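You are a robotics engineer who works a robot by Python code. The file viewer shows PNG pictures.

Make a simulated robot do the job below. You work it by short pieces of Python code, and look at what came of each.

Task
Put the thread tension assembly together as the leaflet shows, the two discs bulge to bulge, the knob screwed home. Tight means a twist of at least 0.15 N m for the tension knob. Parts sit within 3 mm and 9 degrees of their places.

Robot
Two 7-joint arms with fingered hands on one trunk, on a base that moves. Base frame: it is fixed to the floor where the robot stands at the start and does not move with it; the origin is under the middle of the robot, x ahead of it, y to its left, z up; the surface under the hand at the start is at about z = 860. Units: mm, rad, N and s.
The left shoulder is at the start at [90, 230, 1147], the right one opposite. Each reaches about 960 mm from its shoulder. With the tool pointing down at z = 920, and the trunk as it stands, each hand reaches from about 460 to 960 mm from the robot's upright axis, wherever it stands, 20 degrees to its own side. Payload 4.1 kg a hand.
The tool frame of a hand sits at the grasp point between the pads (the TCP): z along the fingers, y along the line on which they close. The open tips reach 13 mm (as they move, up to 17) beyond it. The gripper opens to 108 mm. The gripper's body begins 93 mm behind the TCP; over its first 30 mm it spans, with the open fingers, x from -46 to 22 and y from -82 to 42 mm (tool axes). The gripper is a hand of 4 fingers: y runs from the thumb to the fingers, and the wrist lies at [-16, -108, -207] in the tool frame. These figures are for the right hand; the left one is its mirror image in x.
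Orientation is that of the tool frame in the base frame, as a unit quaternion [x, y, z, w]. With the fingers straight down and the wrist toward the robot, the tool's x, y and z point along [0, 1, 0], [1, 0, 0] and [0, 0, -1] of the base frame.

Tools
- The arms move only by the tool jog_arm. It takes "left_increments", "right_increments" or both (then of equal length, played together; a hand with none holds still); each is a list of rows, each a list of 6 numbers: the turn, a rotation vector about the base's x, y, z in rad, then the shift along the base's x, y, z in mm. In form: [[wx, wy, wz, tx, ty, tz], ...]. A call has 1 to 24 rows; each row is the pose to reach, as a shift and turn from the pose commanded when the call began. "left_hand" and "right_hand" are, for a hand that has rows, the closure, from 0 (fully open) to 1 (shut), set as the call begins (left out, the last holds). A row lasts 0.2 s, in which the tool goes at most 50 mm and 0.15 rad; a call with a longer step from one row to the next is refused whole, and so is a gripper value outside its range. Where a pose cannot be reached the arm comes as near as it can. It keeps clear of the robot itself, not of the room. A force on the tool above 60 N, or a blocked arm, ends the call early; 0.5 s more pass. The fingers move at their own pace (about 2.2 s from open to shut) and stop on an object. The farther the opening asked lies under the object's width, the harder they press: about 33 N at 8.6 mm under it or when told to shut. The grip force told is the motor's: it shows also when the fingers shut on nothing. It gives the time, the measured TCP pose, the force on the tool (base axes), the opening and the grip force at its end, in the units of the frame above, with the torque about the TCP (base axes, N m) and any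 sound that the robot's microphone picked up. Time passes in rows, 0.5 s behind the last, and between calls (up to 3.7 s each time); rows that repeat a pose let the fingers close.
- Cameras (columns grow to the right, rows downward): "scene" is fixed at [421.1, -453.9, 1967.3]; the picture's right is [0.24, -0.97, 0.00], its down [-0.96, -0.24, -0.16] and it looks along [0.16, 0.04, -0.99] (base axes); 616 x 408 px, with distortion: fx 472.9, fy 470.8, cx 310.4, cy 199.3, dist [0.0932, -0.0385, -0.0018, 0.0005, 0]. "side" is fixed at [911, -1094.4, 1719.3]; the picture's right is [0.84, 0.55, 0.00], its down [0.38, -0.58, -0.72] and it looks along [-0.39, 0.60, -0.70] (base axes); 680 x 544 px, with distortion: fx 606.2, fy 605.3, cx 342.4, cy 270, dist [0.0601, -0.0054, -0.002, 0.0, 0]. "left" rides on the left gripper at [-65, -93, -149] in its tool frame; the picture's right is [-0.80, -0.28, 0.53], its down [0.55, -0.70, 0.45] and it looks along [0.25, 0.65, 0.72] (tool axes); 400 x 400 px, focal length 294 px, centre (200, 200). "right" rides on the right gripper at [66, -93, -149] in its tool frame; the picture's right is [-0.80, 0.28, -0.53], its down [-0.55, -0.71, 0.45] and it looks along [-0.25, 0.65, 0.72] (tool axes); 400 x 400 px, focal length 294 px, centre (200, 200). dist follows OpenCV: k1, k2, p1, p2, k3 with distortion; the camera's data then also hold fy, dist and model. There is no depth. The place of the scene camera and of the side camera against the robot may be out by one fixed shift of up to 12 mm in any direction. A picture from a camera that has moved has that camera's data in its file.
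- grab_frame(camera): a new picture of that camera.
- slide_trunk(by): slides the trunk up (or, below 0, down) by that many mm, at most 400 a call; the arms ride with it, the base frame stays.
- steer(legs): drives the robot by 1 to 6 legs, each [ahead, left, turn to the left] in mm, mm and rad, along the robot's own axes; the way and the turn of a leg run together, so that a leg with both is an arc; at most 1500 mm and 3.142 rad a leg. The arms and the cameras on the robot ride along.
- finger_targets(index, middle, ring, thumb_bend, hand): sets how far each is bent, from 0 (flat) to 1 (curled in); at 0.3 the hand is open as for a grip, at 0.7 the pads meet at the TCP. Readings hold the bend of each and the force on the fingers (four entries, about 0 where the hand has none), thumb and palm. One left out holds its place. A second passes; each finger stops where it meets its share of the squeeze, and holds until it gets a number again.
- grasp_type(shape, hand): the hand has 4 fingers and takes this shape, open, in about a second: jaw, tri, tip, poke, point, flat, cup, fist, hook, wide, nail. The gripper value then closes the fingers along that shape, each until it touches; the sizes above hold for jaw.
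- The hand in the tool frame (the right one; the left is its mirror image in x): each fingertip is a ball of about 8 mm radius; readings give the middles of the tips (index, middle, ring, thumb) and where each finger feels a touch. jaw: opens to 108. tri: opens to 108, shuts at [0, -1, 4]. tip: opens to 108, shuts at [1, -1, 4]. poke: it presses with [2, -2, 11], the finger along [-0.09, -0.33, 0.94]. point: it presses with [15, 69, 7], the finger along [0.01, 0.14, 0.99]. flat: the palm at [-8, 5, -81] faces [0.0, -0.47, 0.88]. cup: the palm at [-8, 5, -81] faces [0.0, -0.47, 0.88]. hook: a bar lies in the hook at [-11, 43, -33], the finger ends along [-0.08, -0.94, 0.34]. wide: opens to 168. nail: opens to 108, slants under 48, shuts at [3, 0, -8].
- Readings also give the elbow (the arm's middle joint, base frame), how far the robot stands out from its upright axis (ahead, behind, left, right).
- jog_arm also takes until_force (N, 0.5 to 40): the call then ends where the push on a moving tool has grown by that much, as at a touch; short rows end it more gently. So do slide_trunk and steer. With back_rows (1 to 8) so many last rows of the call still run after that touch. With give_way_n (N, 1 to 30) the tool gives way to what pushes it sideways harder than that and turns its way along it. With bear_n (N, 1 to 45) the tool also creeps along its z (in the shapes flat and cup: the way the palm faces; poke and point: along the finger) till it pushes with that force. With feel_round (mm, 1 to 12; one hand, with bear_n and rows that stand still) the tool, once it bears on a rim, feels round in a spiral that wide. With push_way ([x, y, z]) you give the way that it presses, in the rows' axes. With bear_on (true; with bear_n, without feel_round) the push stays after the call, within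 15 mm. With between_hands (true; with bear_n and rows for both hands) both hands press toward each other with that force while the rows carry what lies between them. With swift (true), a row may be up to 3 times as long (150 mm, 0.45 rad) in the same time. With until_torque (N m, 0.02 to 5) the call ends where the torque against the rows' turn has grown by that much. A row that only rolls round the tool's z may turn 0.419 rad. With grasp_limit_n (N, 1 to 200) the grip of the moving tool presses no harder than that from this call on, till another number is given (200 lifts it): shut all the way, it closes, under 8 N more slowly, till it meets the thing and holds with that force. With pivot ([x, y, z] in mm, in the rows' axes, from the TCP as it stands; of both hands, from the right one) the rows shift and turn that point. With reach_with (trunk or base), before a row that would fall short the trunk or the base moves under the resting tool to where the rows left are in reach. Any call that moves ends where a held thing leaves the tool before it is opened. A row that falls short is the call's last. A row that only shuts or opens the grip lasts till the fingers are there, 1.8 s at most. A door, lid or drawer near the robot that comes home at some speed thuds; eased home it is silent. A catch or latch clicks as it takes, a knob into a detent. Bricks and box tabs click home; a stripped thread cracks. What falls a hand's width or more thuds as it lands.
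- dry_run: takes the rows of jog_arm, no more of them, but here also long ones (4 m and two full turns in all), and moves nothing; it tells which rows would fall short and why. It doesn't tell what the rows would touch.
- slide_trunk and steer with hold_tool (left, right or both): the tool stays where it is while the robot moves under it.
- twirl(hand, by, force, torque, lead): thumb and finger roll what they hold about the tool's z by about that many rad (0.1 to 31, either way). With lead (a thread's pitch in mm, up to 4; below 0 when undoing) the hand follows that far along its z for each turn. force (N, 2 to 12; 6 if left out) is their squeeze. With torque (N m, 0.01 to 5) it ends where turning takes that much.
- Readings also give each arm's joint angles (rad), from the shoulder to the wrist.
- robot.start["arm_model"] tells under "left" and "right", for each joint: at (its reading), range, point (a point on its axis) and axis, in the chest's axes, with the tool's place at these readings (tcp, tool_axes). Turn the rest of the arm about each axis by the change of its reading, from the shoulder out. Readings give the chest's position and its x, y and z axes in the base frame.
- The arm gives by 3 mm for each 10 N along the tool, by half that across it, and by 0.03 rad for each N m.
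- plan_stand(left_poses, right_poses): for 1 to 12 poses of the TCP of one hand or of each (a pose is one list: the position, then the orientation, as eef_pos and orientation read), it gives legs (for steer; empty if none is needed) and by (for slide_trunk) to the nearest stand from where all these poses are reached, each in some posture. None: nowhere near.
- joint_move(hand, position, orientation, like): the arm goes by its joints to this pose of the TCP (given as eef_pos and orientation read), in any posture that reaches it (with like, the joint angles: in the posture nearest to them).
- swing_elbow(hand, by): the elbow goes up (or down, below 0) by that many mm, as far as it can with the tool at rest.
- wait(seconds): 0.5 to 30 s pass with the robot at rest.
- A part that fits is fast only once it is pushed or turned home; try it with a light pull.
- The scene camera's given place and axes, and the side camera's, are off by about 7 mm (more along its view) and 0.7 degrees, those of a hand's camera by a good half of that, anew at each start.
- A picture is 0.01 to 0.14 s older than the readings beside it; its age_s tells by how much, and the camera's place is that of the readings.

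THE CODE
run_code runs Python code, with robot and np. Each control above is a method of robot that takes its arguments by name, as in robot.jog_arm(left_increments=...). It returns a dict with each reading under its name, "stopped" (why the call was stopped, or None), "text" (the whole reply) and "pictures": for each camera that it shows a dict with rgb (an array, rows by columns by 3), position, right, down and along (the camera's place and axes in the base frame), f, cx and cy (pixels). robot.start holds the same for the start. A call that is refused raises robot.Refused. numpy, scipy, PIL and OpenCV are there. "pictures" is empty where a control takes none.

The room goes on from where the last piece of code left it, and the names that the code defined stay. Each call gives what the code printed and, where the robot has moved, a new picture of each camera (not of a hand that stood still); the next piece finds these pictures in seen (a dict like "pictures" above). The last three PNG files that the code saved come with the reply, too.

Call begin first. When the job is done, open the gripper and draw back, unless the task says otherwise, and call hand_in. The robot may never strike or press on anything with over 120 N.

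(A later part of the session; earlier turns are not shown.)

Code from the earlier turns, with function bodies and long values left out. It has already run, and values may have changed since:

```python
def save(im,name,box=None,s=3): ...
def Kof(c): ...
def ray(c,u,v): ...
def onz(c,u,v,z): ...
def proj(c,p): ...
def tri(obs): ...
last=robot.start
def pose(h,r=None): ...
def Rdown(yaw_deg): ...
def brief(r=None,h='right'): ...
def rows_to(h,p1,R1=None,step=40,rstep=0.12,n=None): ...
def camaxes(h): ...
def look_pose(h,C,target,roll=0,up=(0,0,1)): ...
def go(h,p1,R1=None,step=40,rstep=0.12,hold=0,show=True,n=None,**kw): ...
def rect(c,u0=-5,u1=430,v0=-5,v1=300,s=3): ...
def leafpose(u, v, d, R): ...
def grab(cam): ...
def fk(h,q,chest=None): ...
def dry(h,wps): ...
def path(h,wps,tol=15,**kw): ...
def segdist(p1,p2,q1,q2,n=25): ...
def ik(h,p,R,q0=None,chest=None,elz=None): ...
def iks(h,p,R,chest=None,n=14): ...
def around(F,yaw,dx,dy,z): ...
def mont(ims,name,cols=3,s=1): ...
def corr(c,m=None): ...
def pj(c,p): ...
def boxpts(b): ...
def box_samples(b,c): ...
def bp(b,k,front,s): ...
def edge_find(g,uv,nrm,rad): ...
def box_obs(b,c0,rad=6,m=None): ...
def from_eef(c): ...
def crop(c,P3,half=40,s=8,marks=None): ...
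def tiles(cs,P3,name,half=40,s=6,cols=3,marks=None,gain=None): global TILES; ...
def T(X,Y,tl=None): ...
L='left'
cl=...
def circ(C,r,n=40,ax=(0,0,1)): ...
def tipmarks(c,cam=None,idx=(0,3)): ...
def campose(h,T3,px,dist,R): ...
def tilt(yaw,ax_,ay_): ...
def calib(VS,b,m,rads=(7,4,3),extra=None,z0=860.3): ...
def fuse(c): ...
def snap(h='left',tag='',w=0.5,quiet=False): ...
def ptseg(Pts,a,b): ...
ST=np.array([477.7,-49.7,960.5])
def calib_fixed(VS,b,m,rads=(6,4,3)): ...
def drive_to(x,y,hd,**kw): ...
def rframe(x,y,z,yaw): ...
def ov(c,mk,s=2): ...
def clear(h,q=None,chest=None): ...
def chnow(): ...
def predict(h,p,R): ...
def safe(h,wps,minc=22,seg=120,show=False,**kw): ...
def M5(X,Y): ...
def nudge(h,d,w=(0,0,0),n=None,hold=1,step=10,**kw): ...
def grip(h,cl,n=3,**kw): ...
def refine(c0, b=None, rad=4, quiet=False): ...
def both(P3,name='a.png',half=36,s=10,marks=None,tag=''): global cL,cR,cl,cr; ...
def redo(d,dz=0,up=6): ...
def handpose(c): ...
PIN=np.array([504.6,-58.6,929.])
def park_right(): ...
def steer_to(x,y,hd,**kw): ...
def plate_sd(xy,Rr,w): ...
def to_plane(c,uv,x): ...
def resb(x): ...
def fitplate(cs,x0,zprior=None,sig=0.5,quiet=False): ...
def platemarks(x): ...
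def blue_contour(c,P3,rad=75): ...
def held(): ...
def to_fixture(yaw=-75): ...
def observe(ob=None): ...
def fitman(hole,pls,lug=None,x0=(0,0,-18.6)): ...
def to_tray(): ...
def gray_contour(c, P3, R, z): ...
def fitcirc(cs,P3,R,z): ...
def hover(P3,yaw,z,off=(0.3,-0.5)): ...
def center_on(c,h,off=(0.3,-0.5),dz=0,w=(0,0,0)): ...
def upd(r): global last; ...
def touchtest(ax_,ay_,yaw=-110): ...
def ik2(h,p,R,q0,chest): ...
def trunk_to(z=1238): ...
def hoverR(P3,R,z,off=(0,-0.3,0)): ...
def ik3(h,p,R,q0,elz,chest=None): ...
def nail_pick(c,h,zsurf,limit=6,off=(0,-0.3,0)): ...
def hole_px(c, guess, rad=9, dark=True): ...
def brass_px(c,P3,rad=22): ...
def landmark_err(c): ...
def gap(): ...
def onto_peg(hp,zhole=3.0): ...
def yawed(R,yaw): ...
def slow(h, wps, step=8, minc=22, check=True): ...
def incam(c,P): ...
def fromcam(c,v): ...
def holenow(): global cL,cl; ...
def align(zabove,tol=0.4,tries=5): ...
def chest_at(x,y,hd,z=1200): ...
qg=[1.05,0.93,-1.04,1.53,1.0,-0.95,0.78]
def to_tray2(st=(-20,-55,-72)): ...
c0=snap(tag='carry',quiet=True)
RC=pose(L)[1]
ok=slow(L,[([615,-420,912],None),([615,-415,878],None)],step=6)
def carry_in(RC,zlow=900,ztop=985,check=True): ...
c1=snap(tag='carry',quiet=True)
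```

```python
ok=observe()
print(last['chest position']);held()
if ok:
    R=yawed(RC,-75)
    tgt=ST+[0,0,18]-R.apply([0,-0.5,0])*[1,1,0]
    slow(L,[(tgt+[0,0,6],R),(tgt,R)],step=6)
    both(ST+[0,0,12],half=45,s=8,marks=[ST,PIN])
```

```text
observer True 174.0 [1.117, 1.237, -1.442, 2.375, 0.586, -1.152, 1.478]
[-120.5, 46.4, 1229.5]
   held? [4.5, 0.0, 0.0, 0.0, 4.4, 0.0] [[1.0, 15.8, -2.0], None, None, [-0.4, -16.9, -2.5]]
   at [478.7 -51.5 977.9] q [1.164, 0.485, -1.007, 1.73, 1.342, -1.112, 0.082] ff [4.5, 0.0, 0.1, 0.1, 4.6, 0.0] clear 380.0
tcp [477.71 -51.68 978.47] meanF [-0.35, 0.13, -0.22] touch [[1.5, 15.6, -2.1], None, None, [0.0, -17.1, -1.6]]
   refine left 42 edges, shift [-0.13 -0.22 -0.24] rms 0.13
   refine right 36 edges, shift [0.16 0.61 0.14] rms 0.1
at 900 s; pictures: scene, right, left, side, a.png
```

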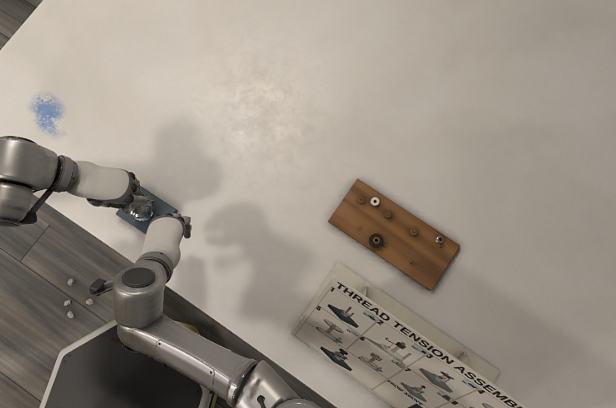

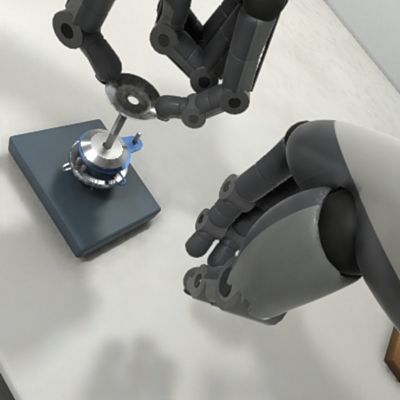

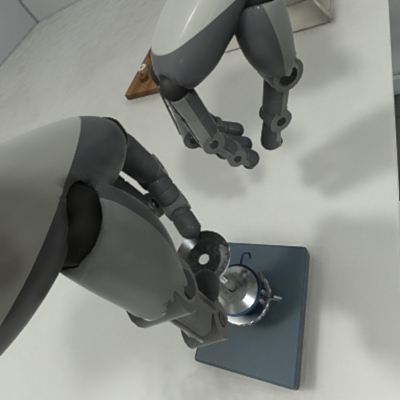

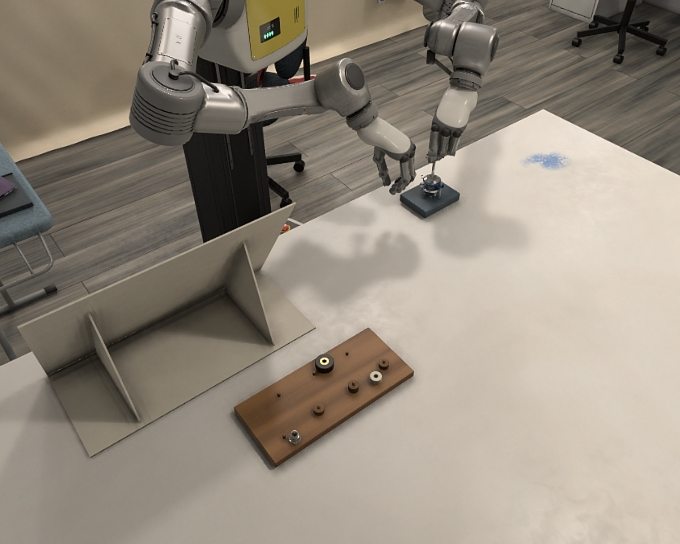

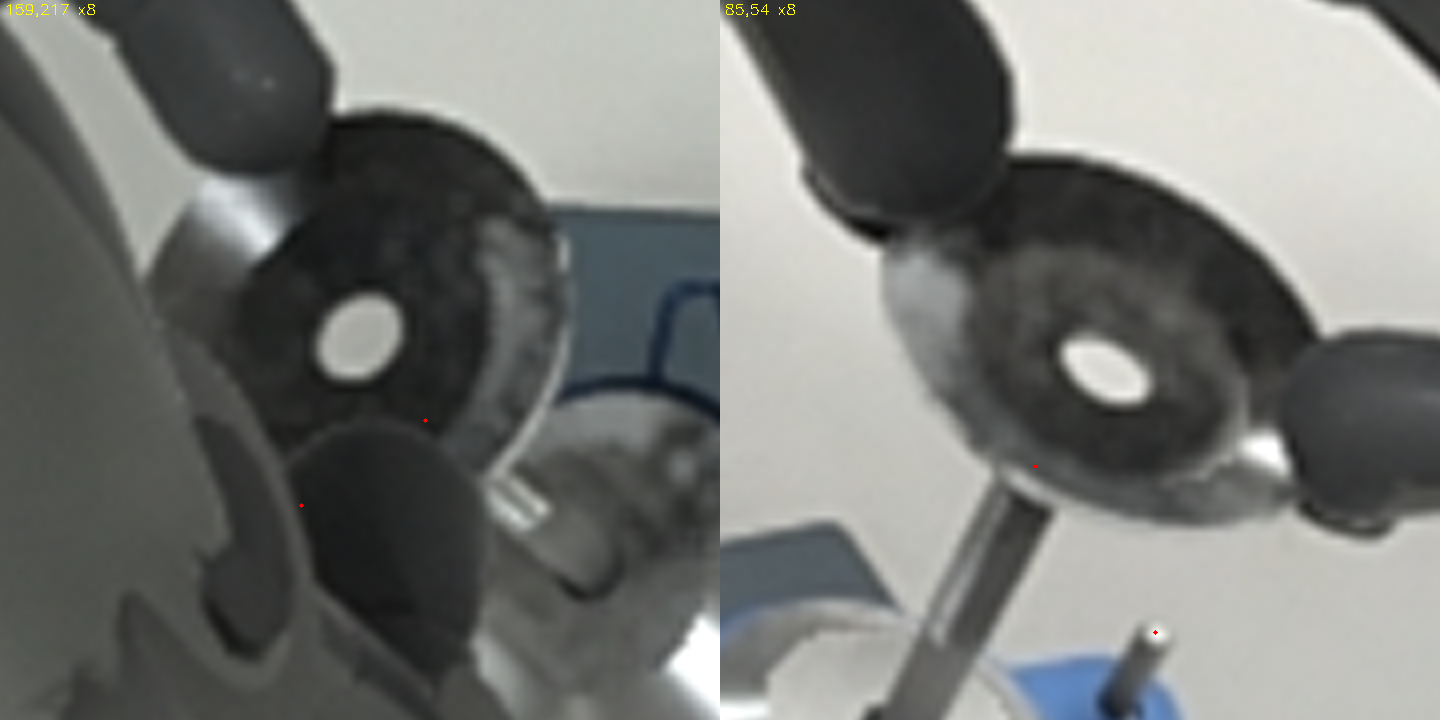

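```python
H,res=tri([T(359,338),T(1106,372)]);print(H,res,H-ST,'in tool',cl['R'].inv().apply(H-handpose(cl)))
HC=incam(cL,H)
tiles([cL,cR],ST+[0,0,14],'a.png',40,9,2,[circ(H,3.5,16),circ(H+[0,0,3.3],18,60),ST])
```

```text
[477.22 -51.51 973.78] [0.0, 0.0] [-0.48 -1.81 13.28] in tool [ 0.32 -0.56  4.43]
at 900 s; pictures: a.png
```

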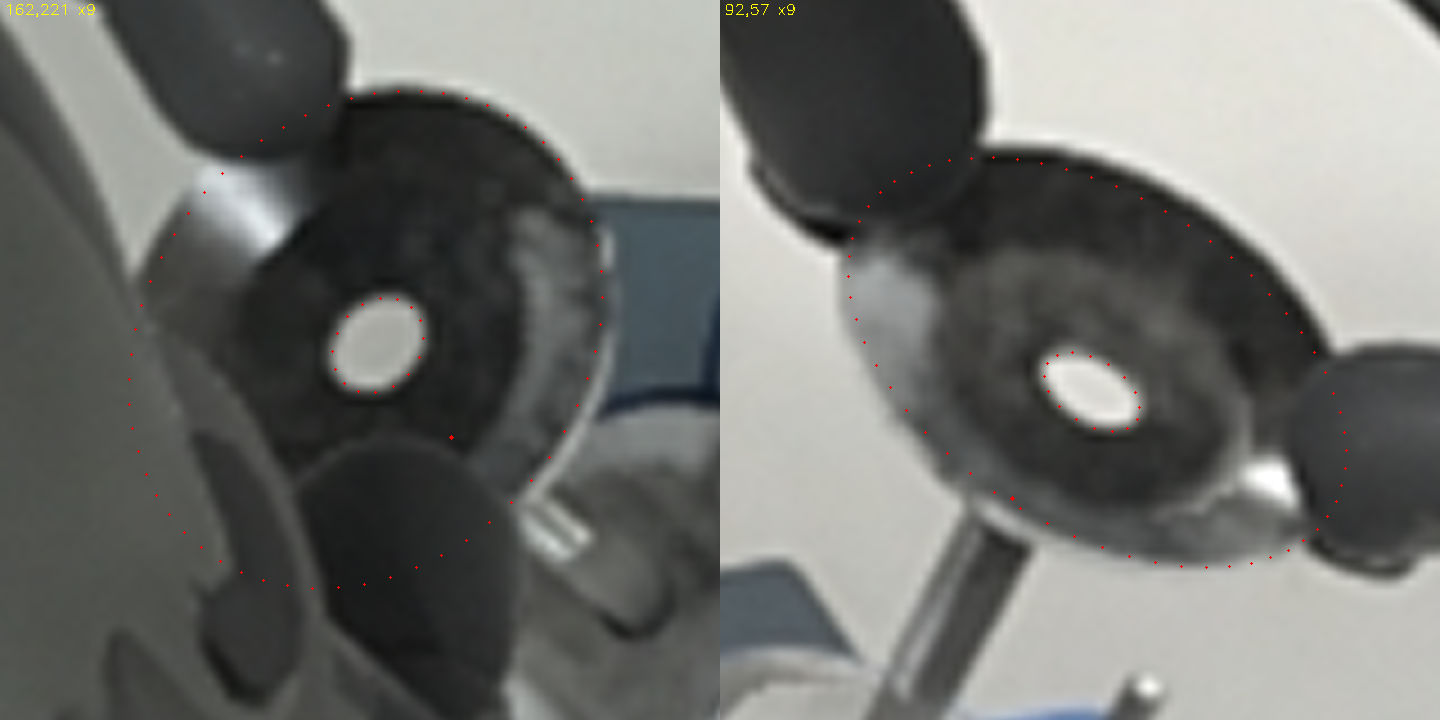

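```python
h=align(4.0)
both(ST+[0,0,2],half=36,s=10,marks=[circ(ST+[0,0,h[2]-ST[2]],3.5,16),ST])
```

```text
hole-ST [-0.47 -1.81 13.3 ] F [0.24, 0.42, 0.3] ff [4.7, 0.0, 0.0, 0.0, 4.5, 0.1]
   hole-ST [-0.26  0.05  4.58] F [-0.14, 0.33, -0.58] ff [4.6, 0.1, 0.0, 0.0, 3.9, 0.0]
tcp [478.35 -50.27 969.88] meanF [-0.24, -0.41, -0.09] touch [[0.6, 16.2, -2.1], None, None, [0.6, -17.1, -1.1]]
   refine left 42 edges, shift [-0.51  0.22 -0.29] rms 0.13
   refine right 36 edges, shift [0.19 0.6  0.13] rms 0.1
at 903 s; pictures: scene, left, side, a.png
```

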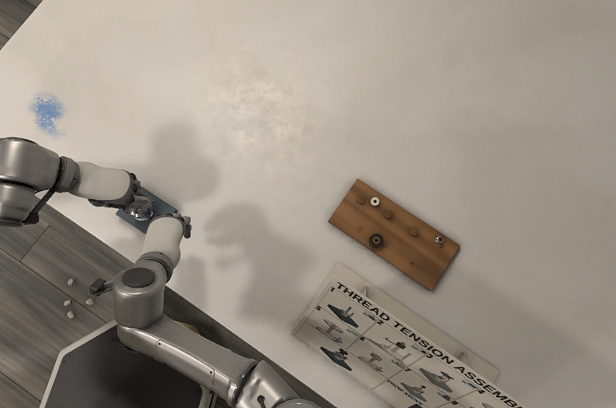

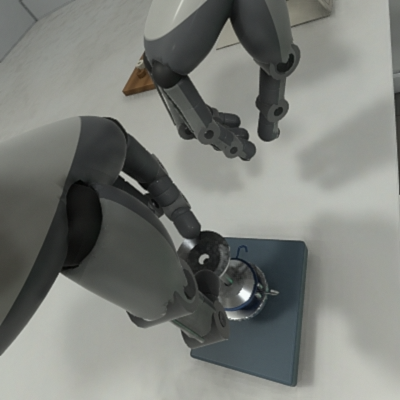

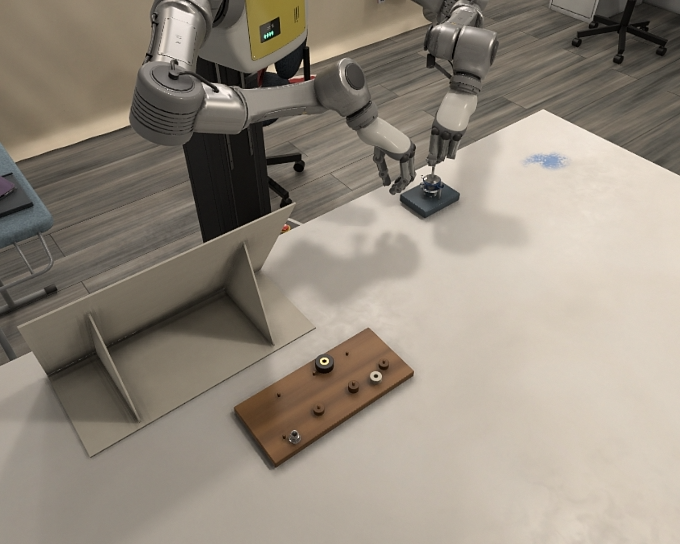

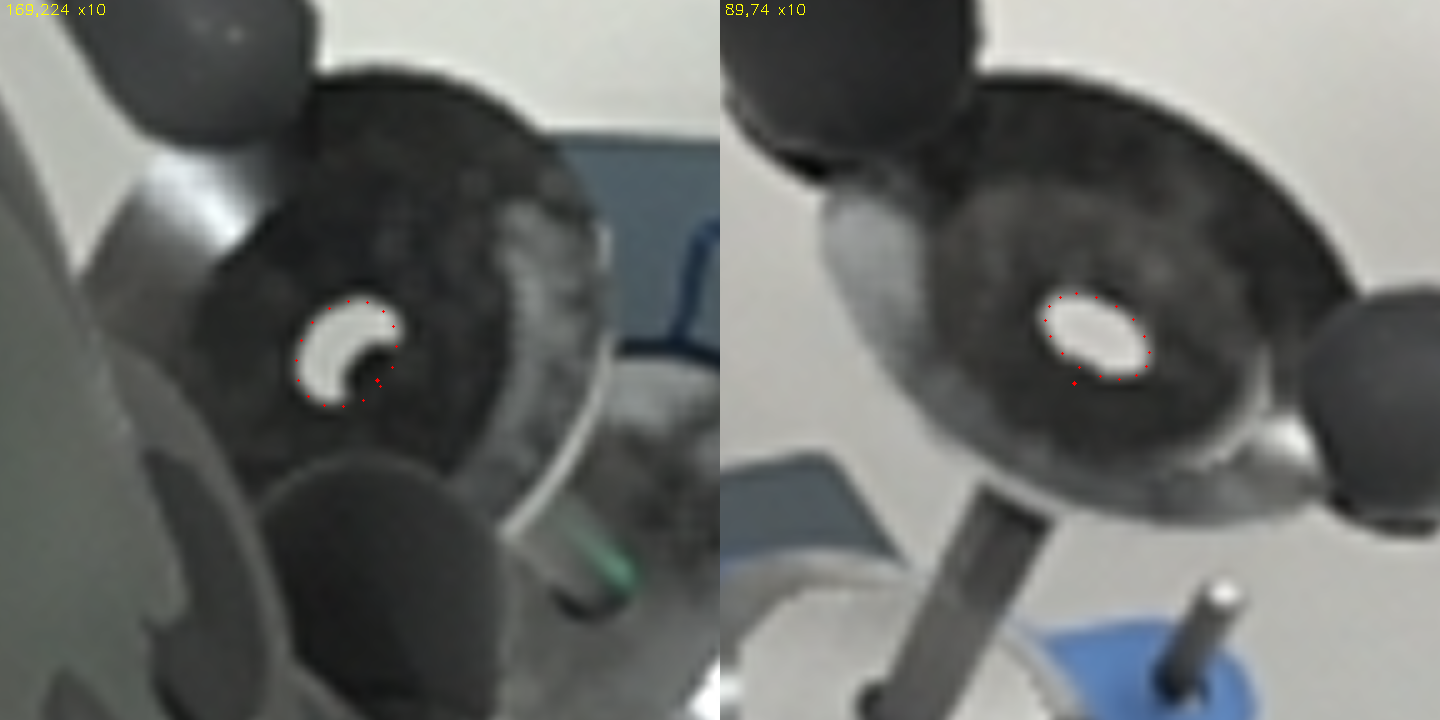

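```python
def thread_down(zgoal,first=9,f1=1.5,f2=2.2,tries=7):
    r=nudge(L,[0,0,-first],step=0.8,hold=0,until_force=f1);print(bool(r['stopped']),r['left_force'],r['left_eef_pos'])
    h=holenow()
    for k in range(tries):
        if h[2]<zgoal+1.5 or not held_q(): break
        F=np.array(last['left_mean force'])
        if F[2]>1.2: print('   pushes up');break
        d=(ST-h)*[0.6,0.6,0];dz=max(-7,zgoal-h[2])
        r=nudge(L,d+[0,0,dz],step=1.0,hold=0,until_force=f2);print(bool(r['stopped']),r['left_force'],r['left_eef_pos'],r.get('left_touch'))
        h=holenow()
    return h
def held_q():
    f=last['left_finger forces'];return f[0]>.6 and f[4]>.6
h=thread_down(931)
both(h,half=45,s=8,marks=[ST])
```

```text
True [0.4, 0.1, -0.7] [476.3, -49.4, 964.9]
   hole-ST [-0.47  0.34 -0.5 ] F [0.52, 0.1, 0.01] ff [4.6, 0.1, 0.1, 0.1, 4.1, 0.0]
False [-0.1, -0.3, -0.3] [477.0, -49.1, 958.2] [[0.3, 17.5, -1.4], None, None, [-0.6, -17.0, -0.9]]
   hole-ST [-0.48  0.09 -7.04] F [0.21, 0.28, -0.32] ff [4.9, 0.0, 0.0, 0.1, 4.0, 0.0]
False [-0.1, 0.4, -1.3] [476.9, -49.3, 950.3] [[1.9, 16.7, -0.7], None, None, [0.5, -16.6, -1.7]]
   hole-ST [  0.3   -0.36 -13.97] F [-0.06, 0.25, -0.44] ff [5.1, 0.0, 0.0, 0.0, 4.2, 0.0]
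False [1.6, 0.3, 0.6] [476.1, -49.9, 945.4] [[0.8, 17.1, -1.7], None, None, [-0.3, -16.4, -1.8]]
   hole-ST [ -0.84  -0.3  -20.43] F [1.33, -0.1, -0.08] ff [4.7, 0.0, 0.1, 0.0, 4.8, 0.0]
False [0.5, -0.6, 0.0] [477.0, -49.2, 937.2] [[1.5, 16.7, -1.3], None, None, [0.4, -16.7, -1.7]]
   hole-ST [ -0.34   0.55 -28.62] F [0.57, 0.13, -0.18] ff [5.3, 0.1, 0.0, 0.0, 4.7, 0.0]
tcp [477.1  -49.76 936.81] meanF [0.41, -0.29, -0.01] touch [[1.0, 16.6, -1.6], None, None, [0.0, -17.3, -2.2]]
   refine left 43 edges, shift [ 0.54  0.15 -0.5 ] rms 0.13
   refine right 33 edges, shift [0.24 0.7  0.04] rms 0.38
at 917 s; pictures: scene, left, side, a.png
```

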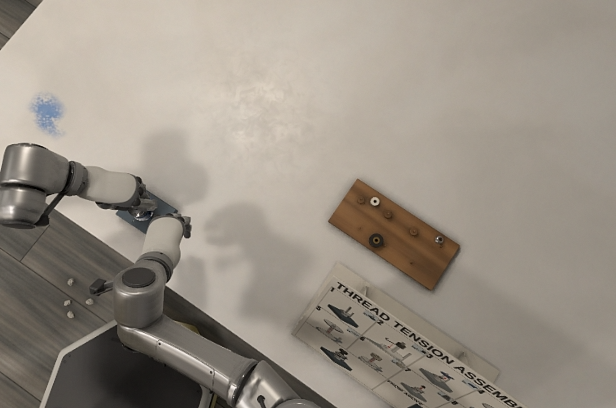

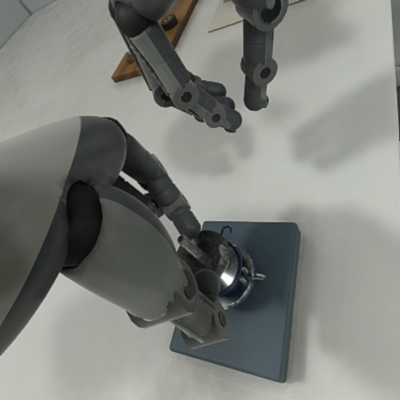

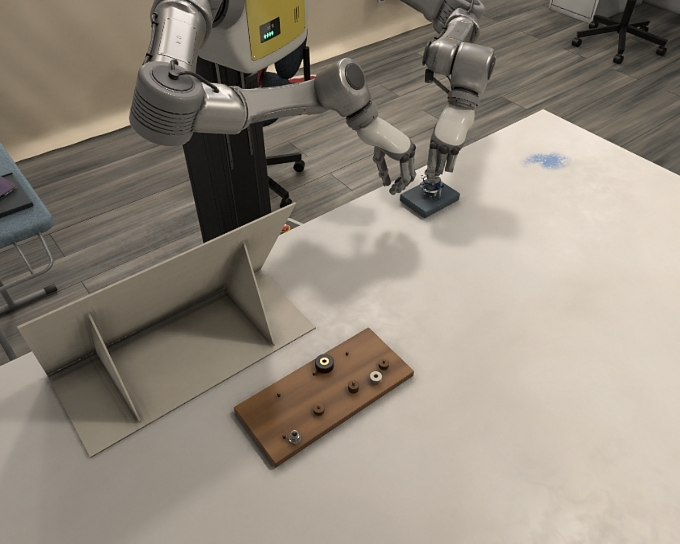

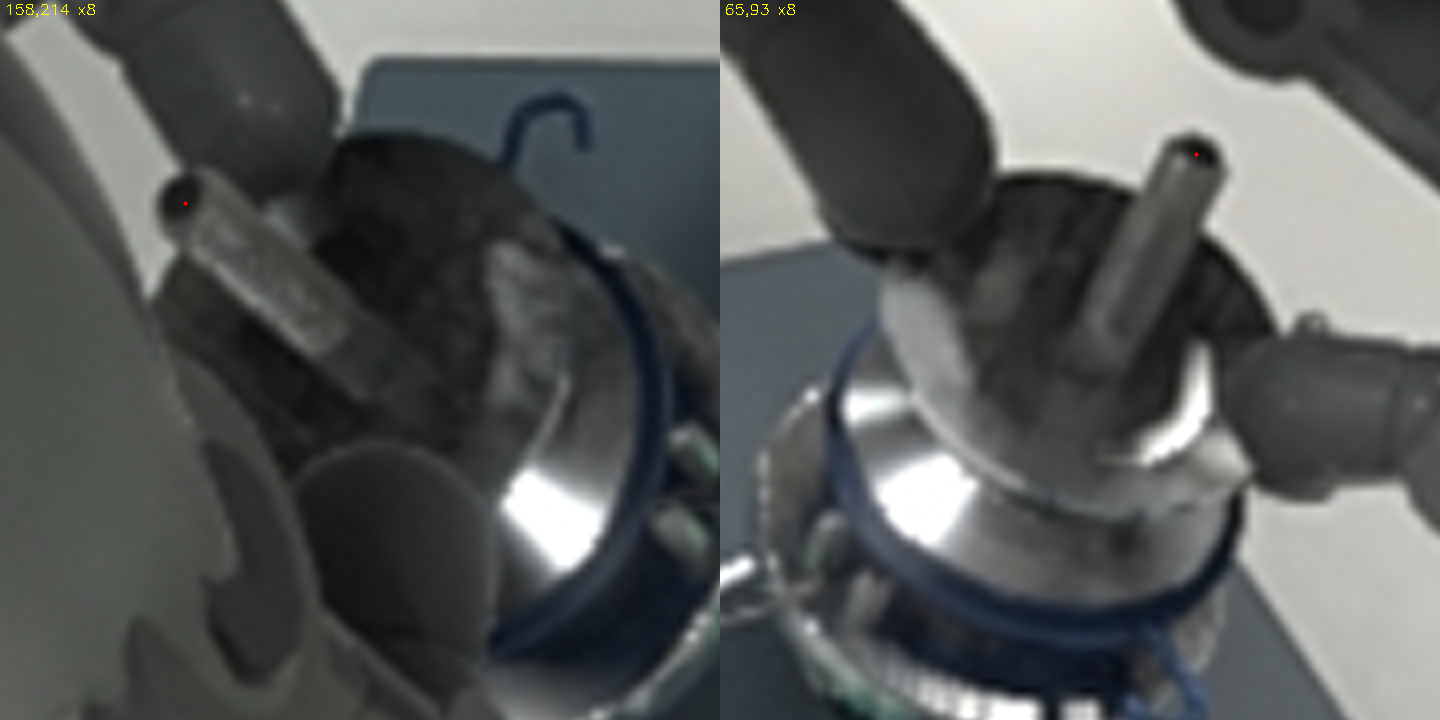

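```python
r=nudge(L,(ST-h)*[.6,.6,0]+[0,0,-5],step=1,hold=0,until_force=2);print(r['stopped'],r['left_eef_pos'])
grip(L,0.6,n=5);print(last.get('left_touch'))
r=nudge(L,[0,0,45],step=5,hold=0,until_force=3);print(r['stopped'],r['left_eef_pos'])
both(ST-[0,0,36],half=45,s=8,marks=[circ(ST*[1,1,0]+[0,0,925],18,50),ST])
```

```text
None [478.4, -51.4, 932.0]
   grip 0.6 open 43.1 gf 0.0 ff [0.0, 0.1, 0.1, 0.0, 0.1, 0.1] tips [0.2, 28.7, -7.5] [0.5, -30.3, -9.2] F [0.1, 0.4, 0.7]
None
None [477.3, -50.4, 975.9]
tcp [477.39 -50.1  975.39] meanF [-0.03, 0.16, -0.21] touch None
   refine left 42 edges, shift [ 0.28 -0.17  0.07] rms 0.15
   refine right 36 edges, shift [0.24 0.66 0.04] rms 0.37
at 923 s; pictures: scene, left, side, a.png
```

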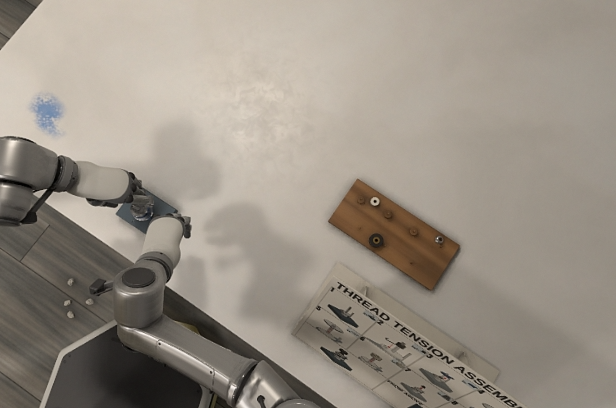

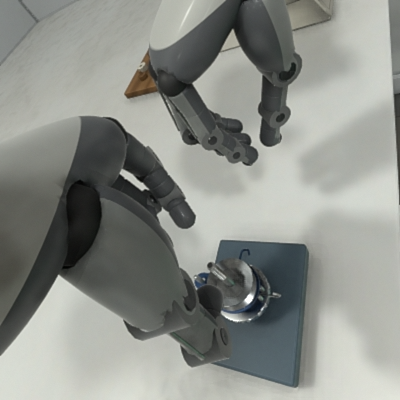

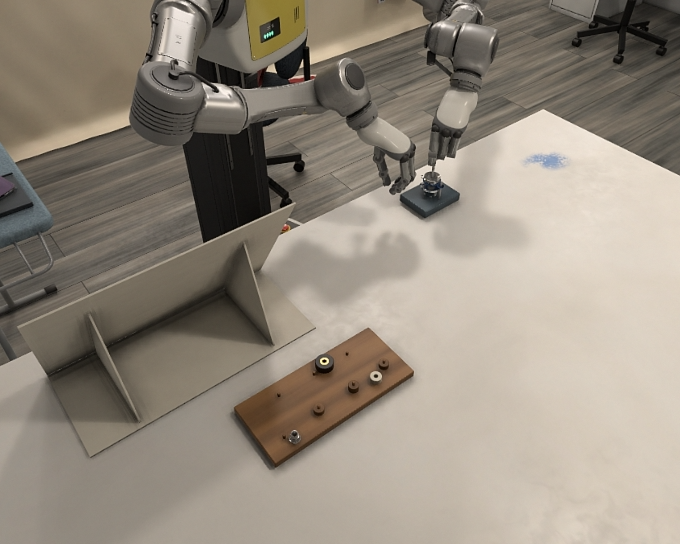

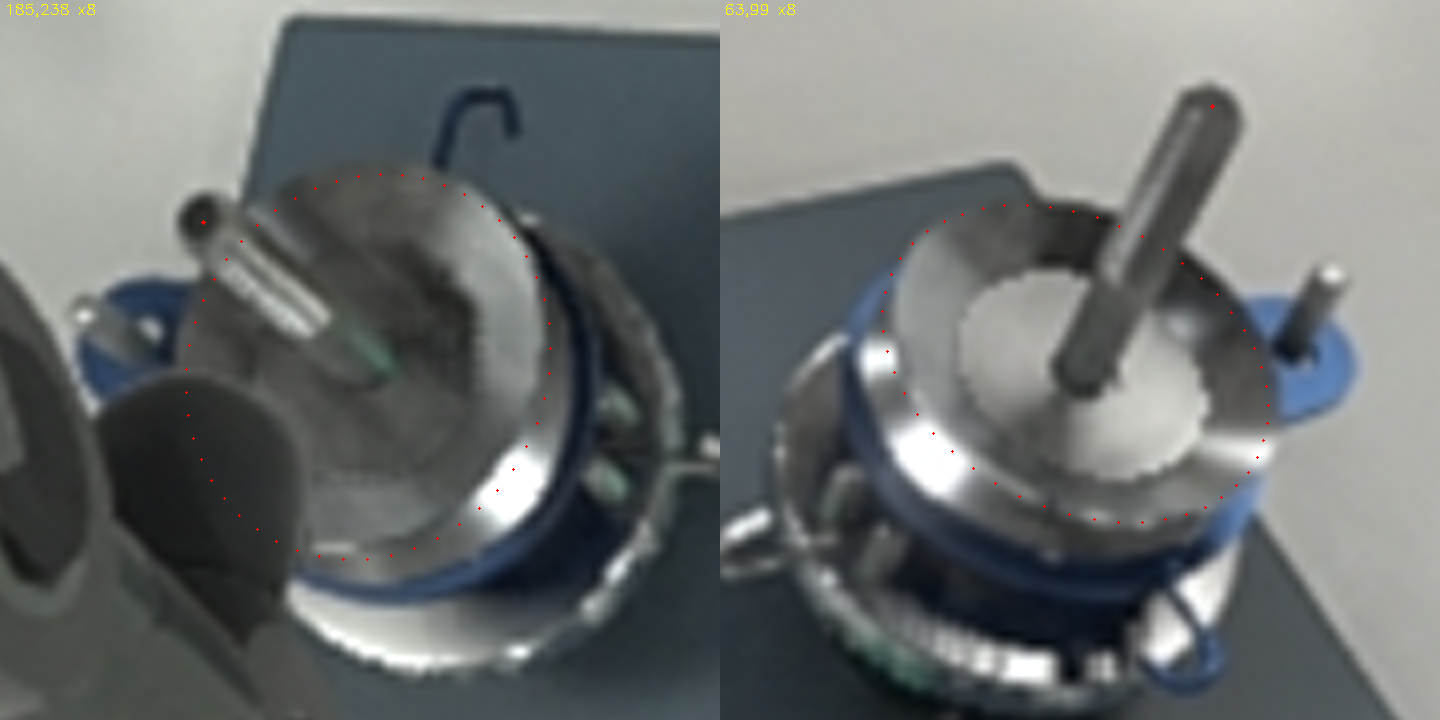

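```python
for nm,P_ in [('cream',[634,-551.8,876])]:
  for st in [(-85,10,-45),(-55,-25,-50),(-25,-55,-58)]:
    for yw in (-15,-30,-45,-150):
        ch=chest_at(*st,z=1230);q,e=ik2(L,np.array(P_,float),tilt(yw,-1,-7),qg,ch)
        t,Rt,pts,_=fk(L,q,ch)
        print(nm,st,yw,np.round(q,2),'err',round(e,1),'clear',clear(L,q,ch).min(),'elbow',np.round(pts[3]))
```

```text
cream (-85, 10, -45) -15 [ 1.38  0.13 -1.74  0.37  1.23 -0.83  1.4 ] err 0.3 clear 30.0 elbow [ 357. -198. 1148.]
cream (-85, 10, -45) -30 [ 1.28  0.24 -1.29  0.54  0.89 -0.82  1.11] err 0.0 clear 42.0 elbow [ 392. -166. 1133.]
cream (-85, 10, -45) -45 [ 1.28  0.26 -1.23  0.52  1.08 -0.72  0.7 ] err 0.1 clear 54.0 elbow [ 400. -160. 1138.]
cream (-85, 10, -45) -150 [ 1.33  0.27 -0.77  0.36  1.58 -1.23 -1.57] err 109.7 clear 99.0 elbow [ 404. -167. 1171.]
cream (-55, -25, -50) -15 [ 1.09  0.5  -1.14  1.1   0.55 -1.23  1.59] err 0.0 clear 36.0 elbow [ 479. -148. 1100.]
cream (-55, -25, -50) -30 [ 1.06  0.56 -1.12  1.15  0.61 -1.08  1.34] err 0.0 clear 54.0 elbow [ 493. -126. 1099.]
cream (-55, -25, -50) -45 [ 1.06  0.61 -1.11  1.16  0.75 -0.92  1.05] err 0.0 clear 72.0 elbow [ 503. -113. 1106.]
cream (-55, -25, -50) -150 [ 1.29  0.36 -0.71  0.36  1.58 -1.39 -1.57] err 66.9 clear 130.0 elbow [ 447. -217. 1168.]
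cream (-25, -55, -58) -15 [ 0.89  0.76 -1.02  1.49  0.48 -1.4   1.71] err 0.0 clear 40.0 elbow [ 547. -142. 1081.]
cream (-25, -55, -58) -30 [ 0.86  0.82 -1.01  1.53  0.53 -1.22  1.48] err 0.0 clear 62.0 elbow [ 557. -119. 1085.]
cream (-25, -55, -58) -45 [ 0.85  0.88 -1.01  1.54  0.64 -1.03  1.22] err 0.0 clear 85.0 elbow [ 567. -103. 1095.]
cream (-25, -55, -58) -150 [ 1.22  0.5  -0.62  0.36  1.58 -1.57 -1.57] err 20.7 clear 146.0 elbow [ 491. -274. 1161.]
at 923 s; pictures: none, as the robot has not moved
```

```python
ok=to_tray2((-25,-55,-58))
CR=np.array([634,-551.8,883.]);RS=tilt(-30,-1,-7)
grip(L,0.68,n=3)
ok=ok and safe(L,[hoverR(CR+[15,10,0],tilt(-75,-1,-7),925)],step=20)
ca=snap(tag='cream')
ok=ok and safe(L,[hoverR(CR+[10,10,0],RS,912)],step=20)
cb=snap(tag='cream')
tiles([ca,cb],CR-[0,0,5],'a.png',36,10,2,[circ(CR,10,30)])
```

```text
clear 460.0 q [1.244, 0.485, -0.901, 1.401, 1.545, -1.187, -0.248]
right parked True [1.684, 1.559, -1.183, 2.255, 1.571, -1.225, 0.901]
base [-85.7, 5.6, -0.789] None left tcp [571.0, -0.2, 1009.9] [0.213, 2.014, -0.55, 2.178, 2.15, -0.414, -0.326]
   clear 209.0 q [0.894, 0.976, -0.752, 1.681, 1.232, -1.042, 0.288]
   clear 147.0 q [1.119, 0.703, -0.859, 1.293, 1.216, -1.028, 0.222]
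right z [ 124.1 -581.5 1248.7] [568. 469. 455. 269. 433.]
base [-20.5, -50.4, -1.009] None left tcp [615.8, -452.1, 982.1] [0.714, 1.173, -0.677, 1.899, 1.114, -1.009, 0.564]
[437. 181. 171. 160. 153.] [545. 485. 479. 299. 444.] [-20.1, -55.2, 1226.4] [51.7, -672.6, 1250.2]
   grip 0.68 open 34.9 gf 0.0 ff [0.0, 0.0, 0.0, 0.0, 0.1, 0.0] tips [-0.7, 24.8, -8.2] [1.0, -26.6, -9.2] F [0.5, 0.0, 0.3]
   clear 114.0 q [0.862, 0.922, -0.778, 1.491, 1.115, -0.97, 0.375]
209 left cream tcp [ 648.63 -540.66  923.39] reading-fused [-0.03  0.06  0.11]
   clear 49.0 q [0.812, 0.771, -0.784, 1.566, 0.496, -1.353, 1.323]
210 left cream tcp [ 644.35 -543.57  912.11] reading-fused [-0.55 -0.13 -0.21]
at 951 s; pictures: scene, right, left, side, a.png
```

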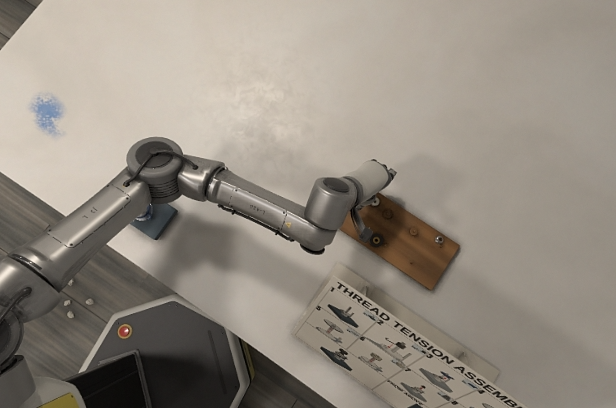

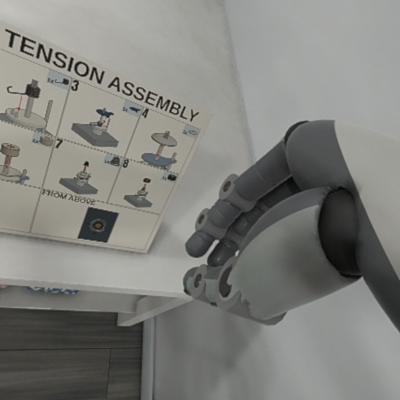

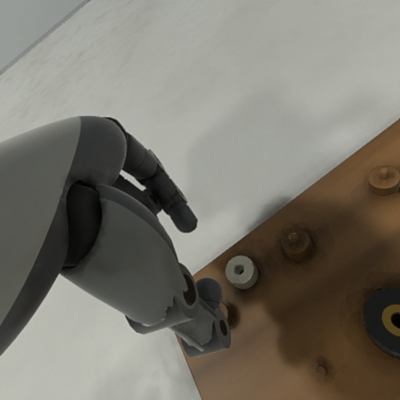

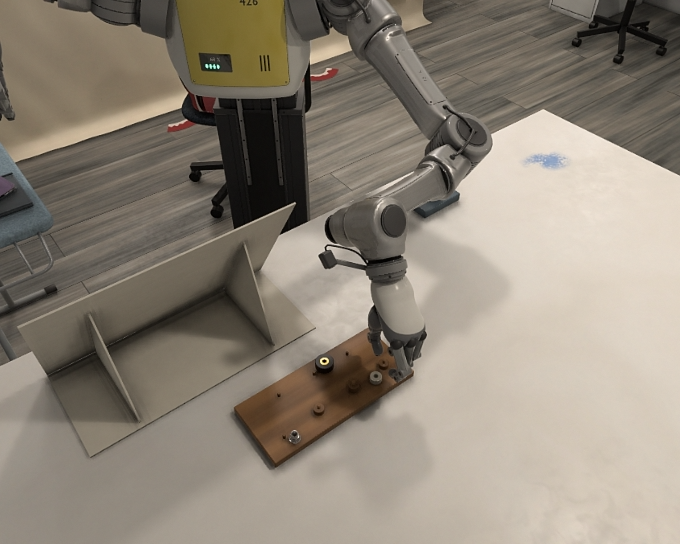

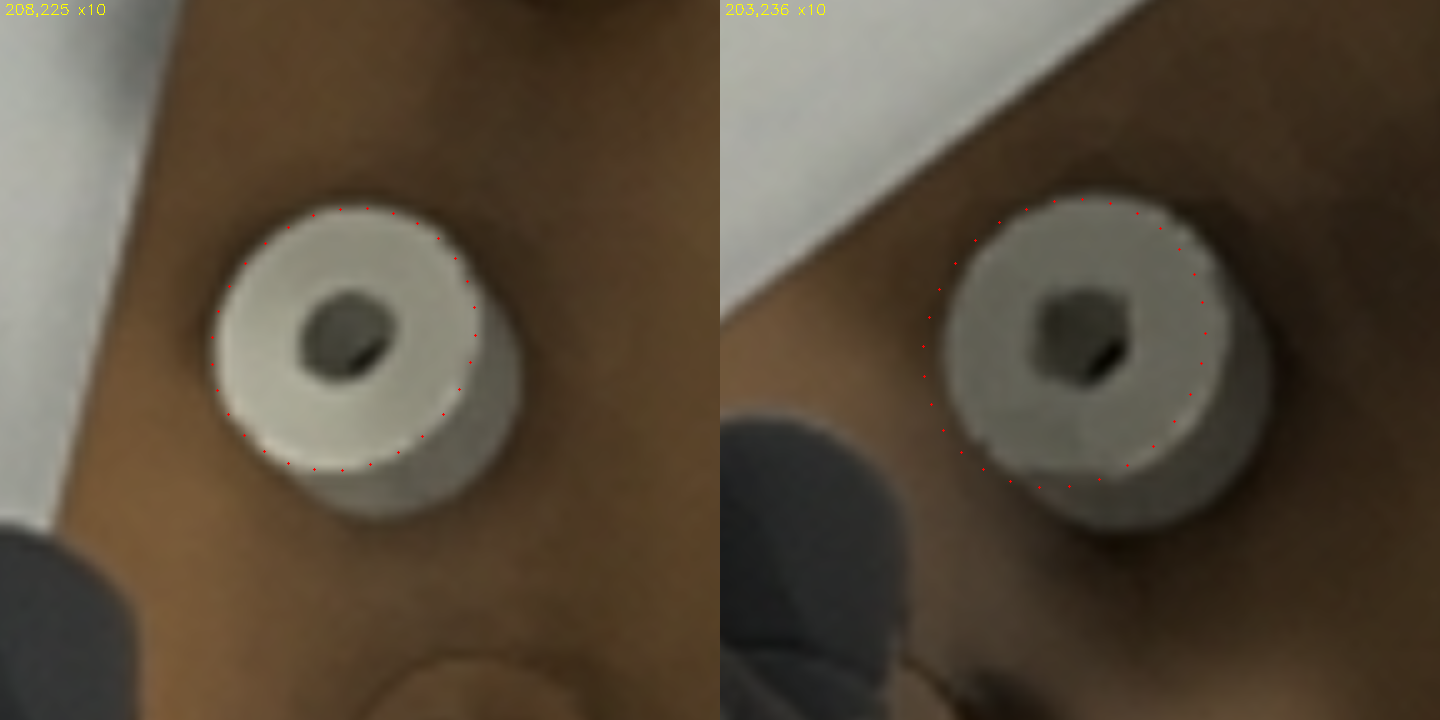

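```python
Hc,res=tri([T(347,337),T(1086,335)]);print(Hc,res)
for z in (882,883,884): print(z,onz(*T(347,337),z),onz(*T(1086,335),z))
t1=onz(*T(347,337),883);t2=onz(*T(1086,335),883)
ims=[crop(c_,CR-[0,0,5],36,10,[circ(t_,10.2,30),circ(t_-[0,0,10],10.2,30)]) for c_,t_ in ((ca,t1),(cb,t2))];mont(ims,'a.png',2)
```

```text
[ 634.57 -553.32  879.41] [0.0, 0.0]
882 [ 633.85 -552.09  882.  ] [ 633.21 -553.08  882.  ]
883 [ 633.56 -551.61  883.  ] [ 632.68 -552.99  883.  ]
884 [ 633.28 -551.14  884.  ] [ 632.16 -552.9   884.  ]
at 951 s; pictures: a.png
```

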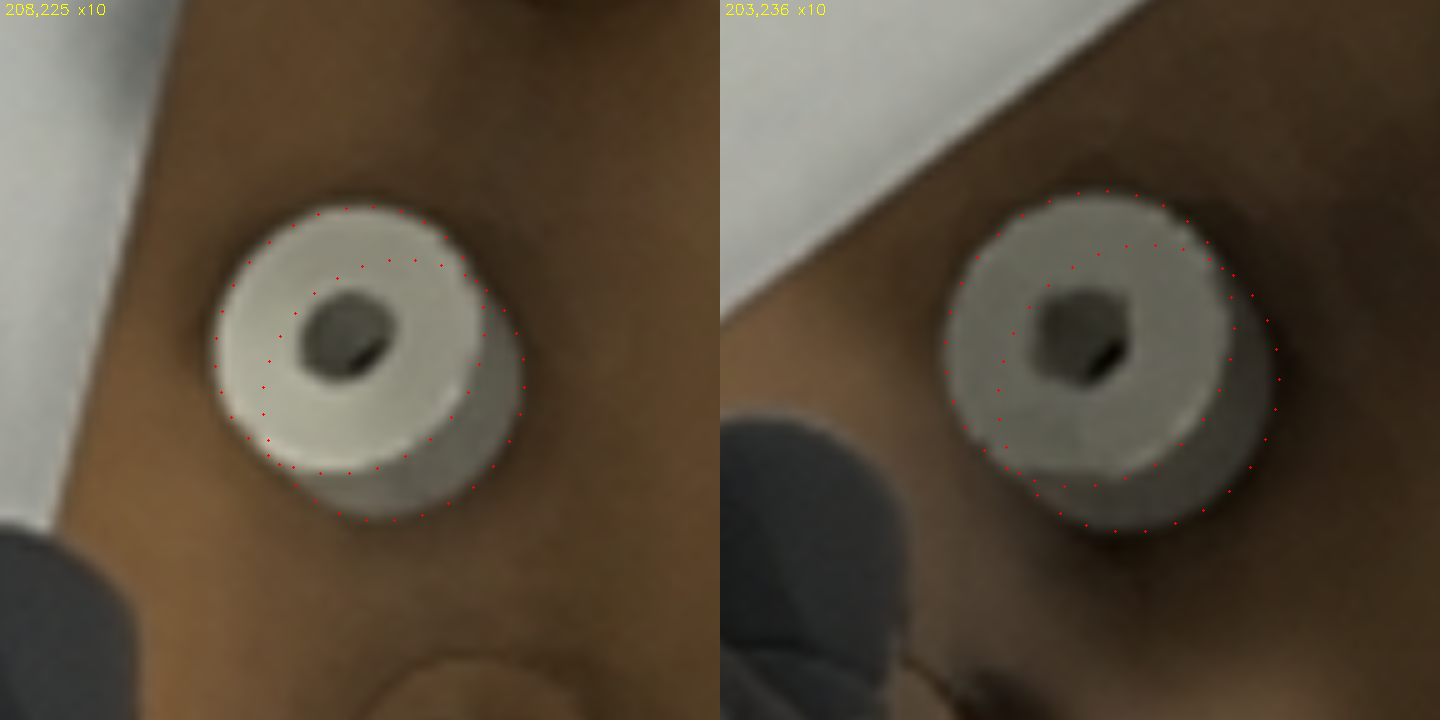

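```python
CR=np.array([633.4,-552.8,882.])
grip(L,0.71,n=3)
ok=safe(L,[hoverR(CR,RS,895,(-0.3,-0.4,0))],step=6)
c=snap(tag='cream');print(last['left_fingertips'])
tiles([c],CR,'a.png',45,8,1,[circ(CR,10,30),circ(np.array([628,-520,883.4]),9.5,30)])
```

```text
grip 0.71 open 30.9 gf 0.1 ff [0.1, 0.0, 0.0, 0.0, 0.1, 0.0] tips [-1.2, 22.9, -8.2] [0.3, -22.8, -9.4] F [0.7, 0.8, 0.3]
   clear 45.0 q [0.806, 0.733, -0.803, 1.534, 0.463, -1.337, 1.339]
211 left cream tcp [ 634.17 -552.23  894.08] reading-fused [-0.77  0.33 -0.38]
[[-1.2, 22.9, -8.2], [10.4, -5.4, -50.8], [26.8, -7.9, -60.0], [0.3, -22.8, -9.4]]
at 954 s; pictures: scene, left, side, a.png
```

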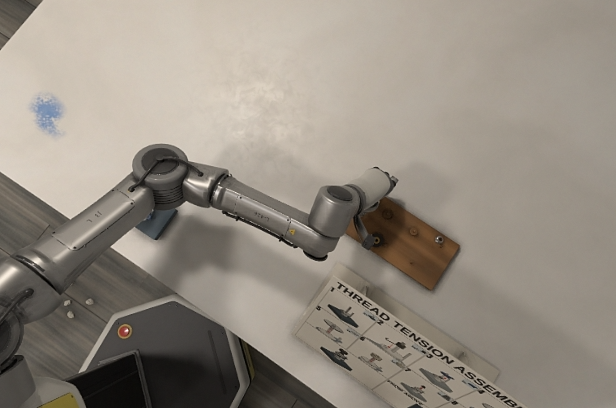

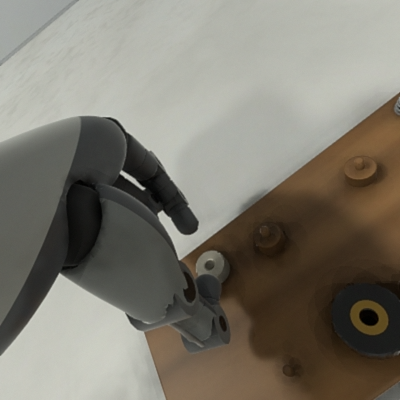

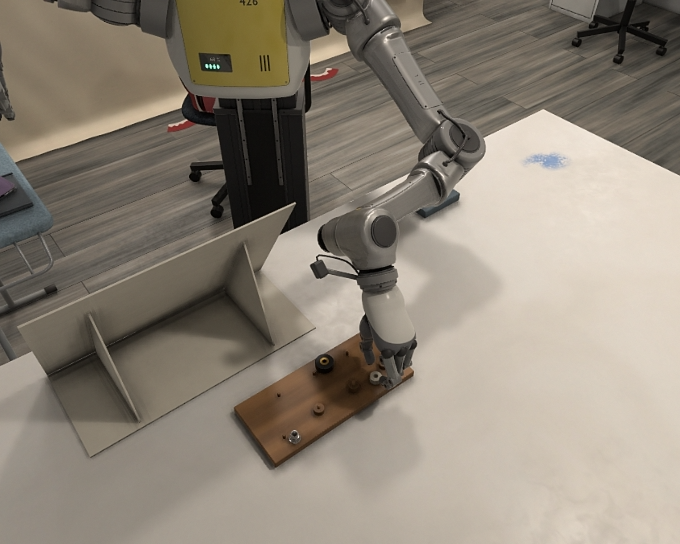

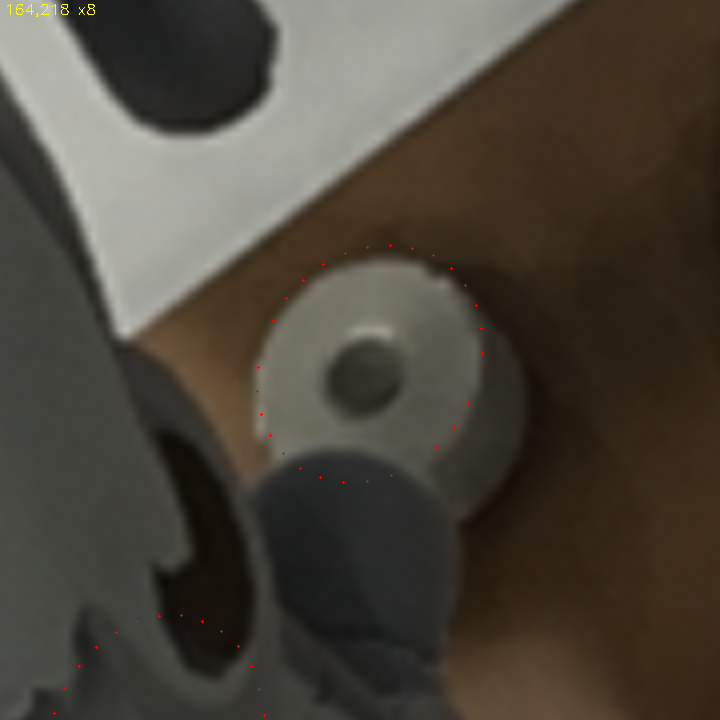

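```python
h=onz(*T(366,373),882);print(h)
c0,c1,c2=nail_pick(c,h,873,limit=6,off=(-0.3,-0.4,0))
```

```text
[ 632.79 -551.92  882.  ]
   shift [-0.89  0.37 -0.  ]
t=957.1 stop=stopped in row 10 (left hand): the force on the tool changed by as much as was asked; the commanded pose now lies on the row's line, as far along as the tool got p=[ 633.4 -552.2  872.7] yaw=-29.8 z=[-0.044, -0.111, -0.993] F=[-0.3, -0.1, 0.1] T=[0.04, -0.01, 0.0] open=32.1 gf=0.1 ff=[0.0, 0.0, 0.0, 0.0, 0.5, 0.0] elbow=[535.8, -116.4, 1044.3]
[0.0, 0.0, 0.0, 0.1, 4.4, 0.1] [None, None, None, [5.1, -18.1, -1.8]]
[6.6, 0.1, 0.1, 0.0, 5.4, 0.0] [[-4.2, 10.5, -5.1], None, None, [-1.1, -10.0, -7.2]] [[-2.2, 15.4, -9.2], [10.7, -2.9, -62.8], [27.2, -5.7, -70.6], [-0.5, -15.7, -10.3]]
213 left pick tcp [ 634.52 -551.91  873.61] reading-fused [-1.12 -0.59 -0.61]
214 left pick tcp [ 633.32 -553.71  879.76] reading-fused [-1.62  0.31 -0.16]
   held? [3.7, 0.0, 0.0, 0.1, 3.7, 0.0] [[-1.7, 9.5, -7.9], None, None, [-1.1, -9.0, -9.5]]
[[-1.9, 15.6, -7.2], [10.7, -2.9, -62.8], [27.0, -4.0, -70.6], [-0.5, -15.7, -10.3]]
at 964 s; pictures: scene, left, side, a.png
```

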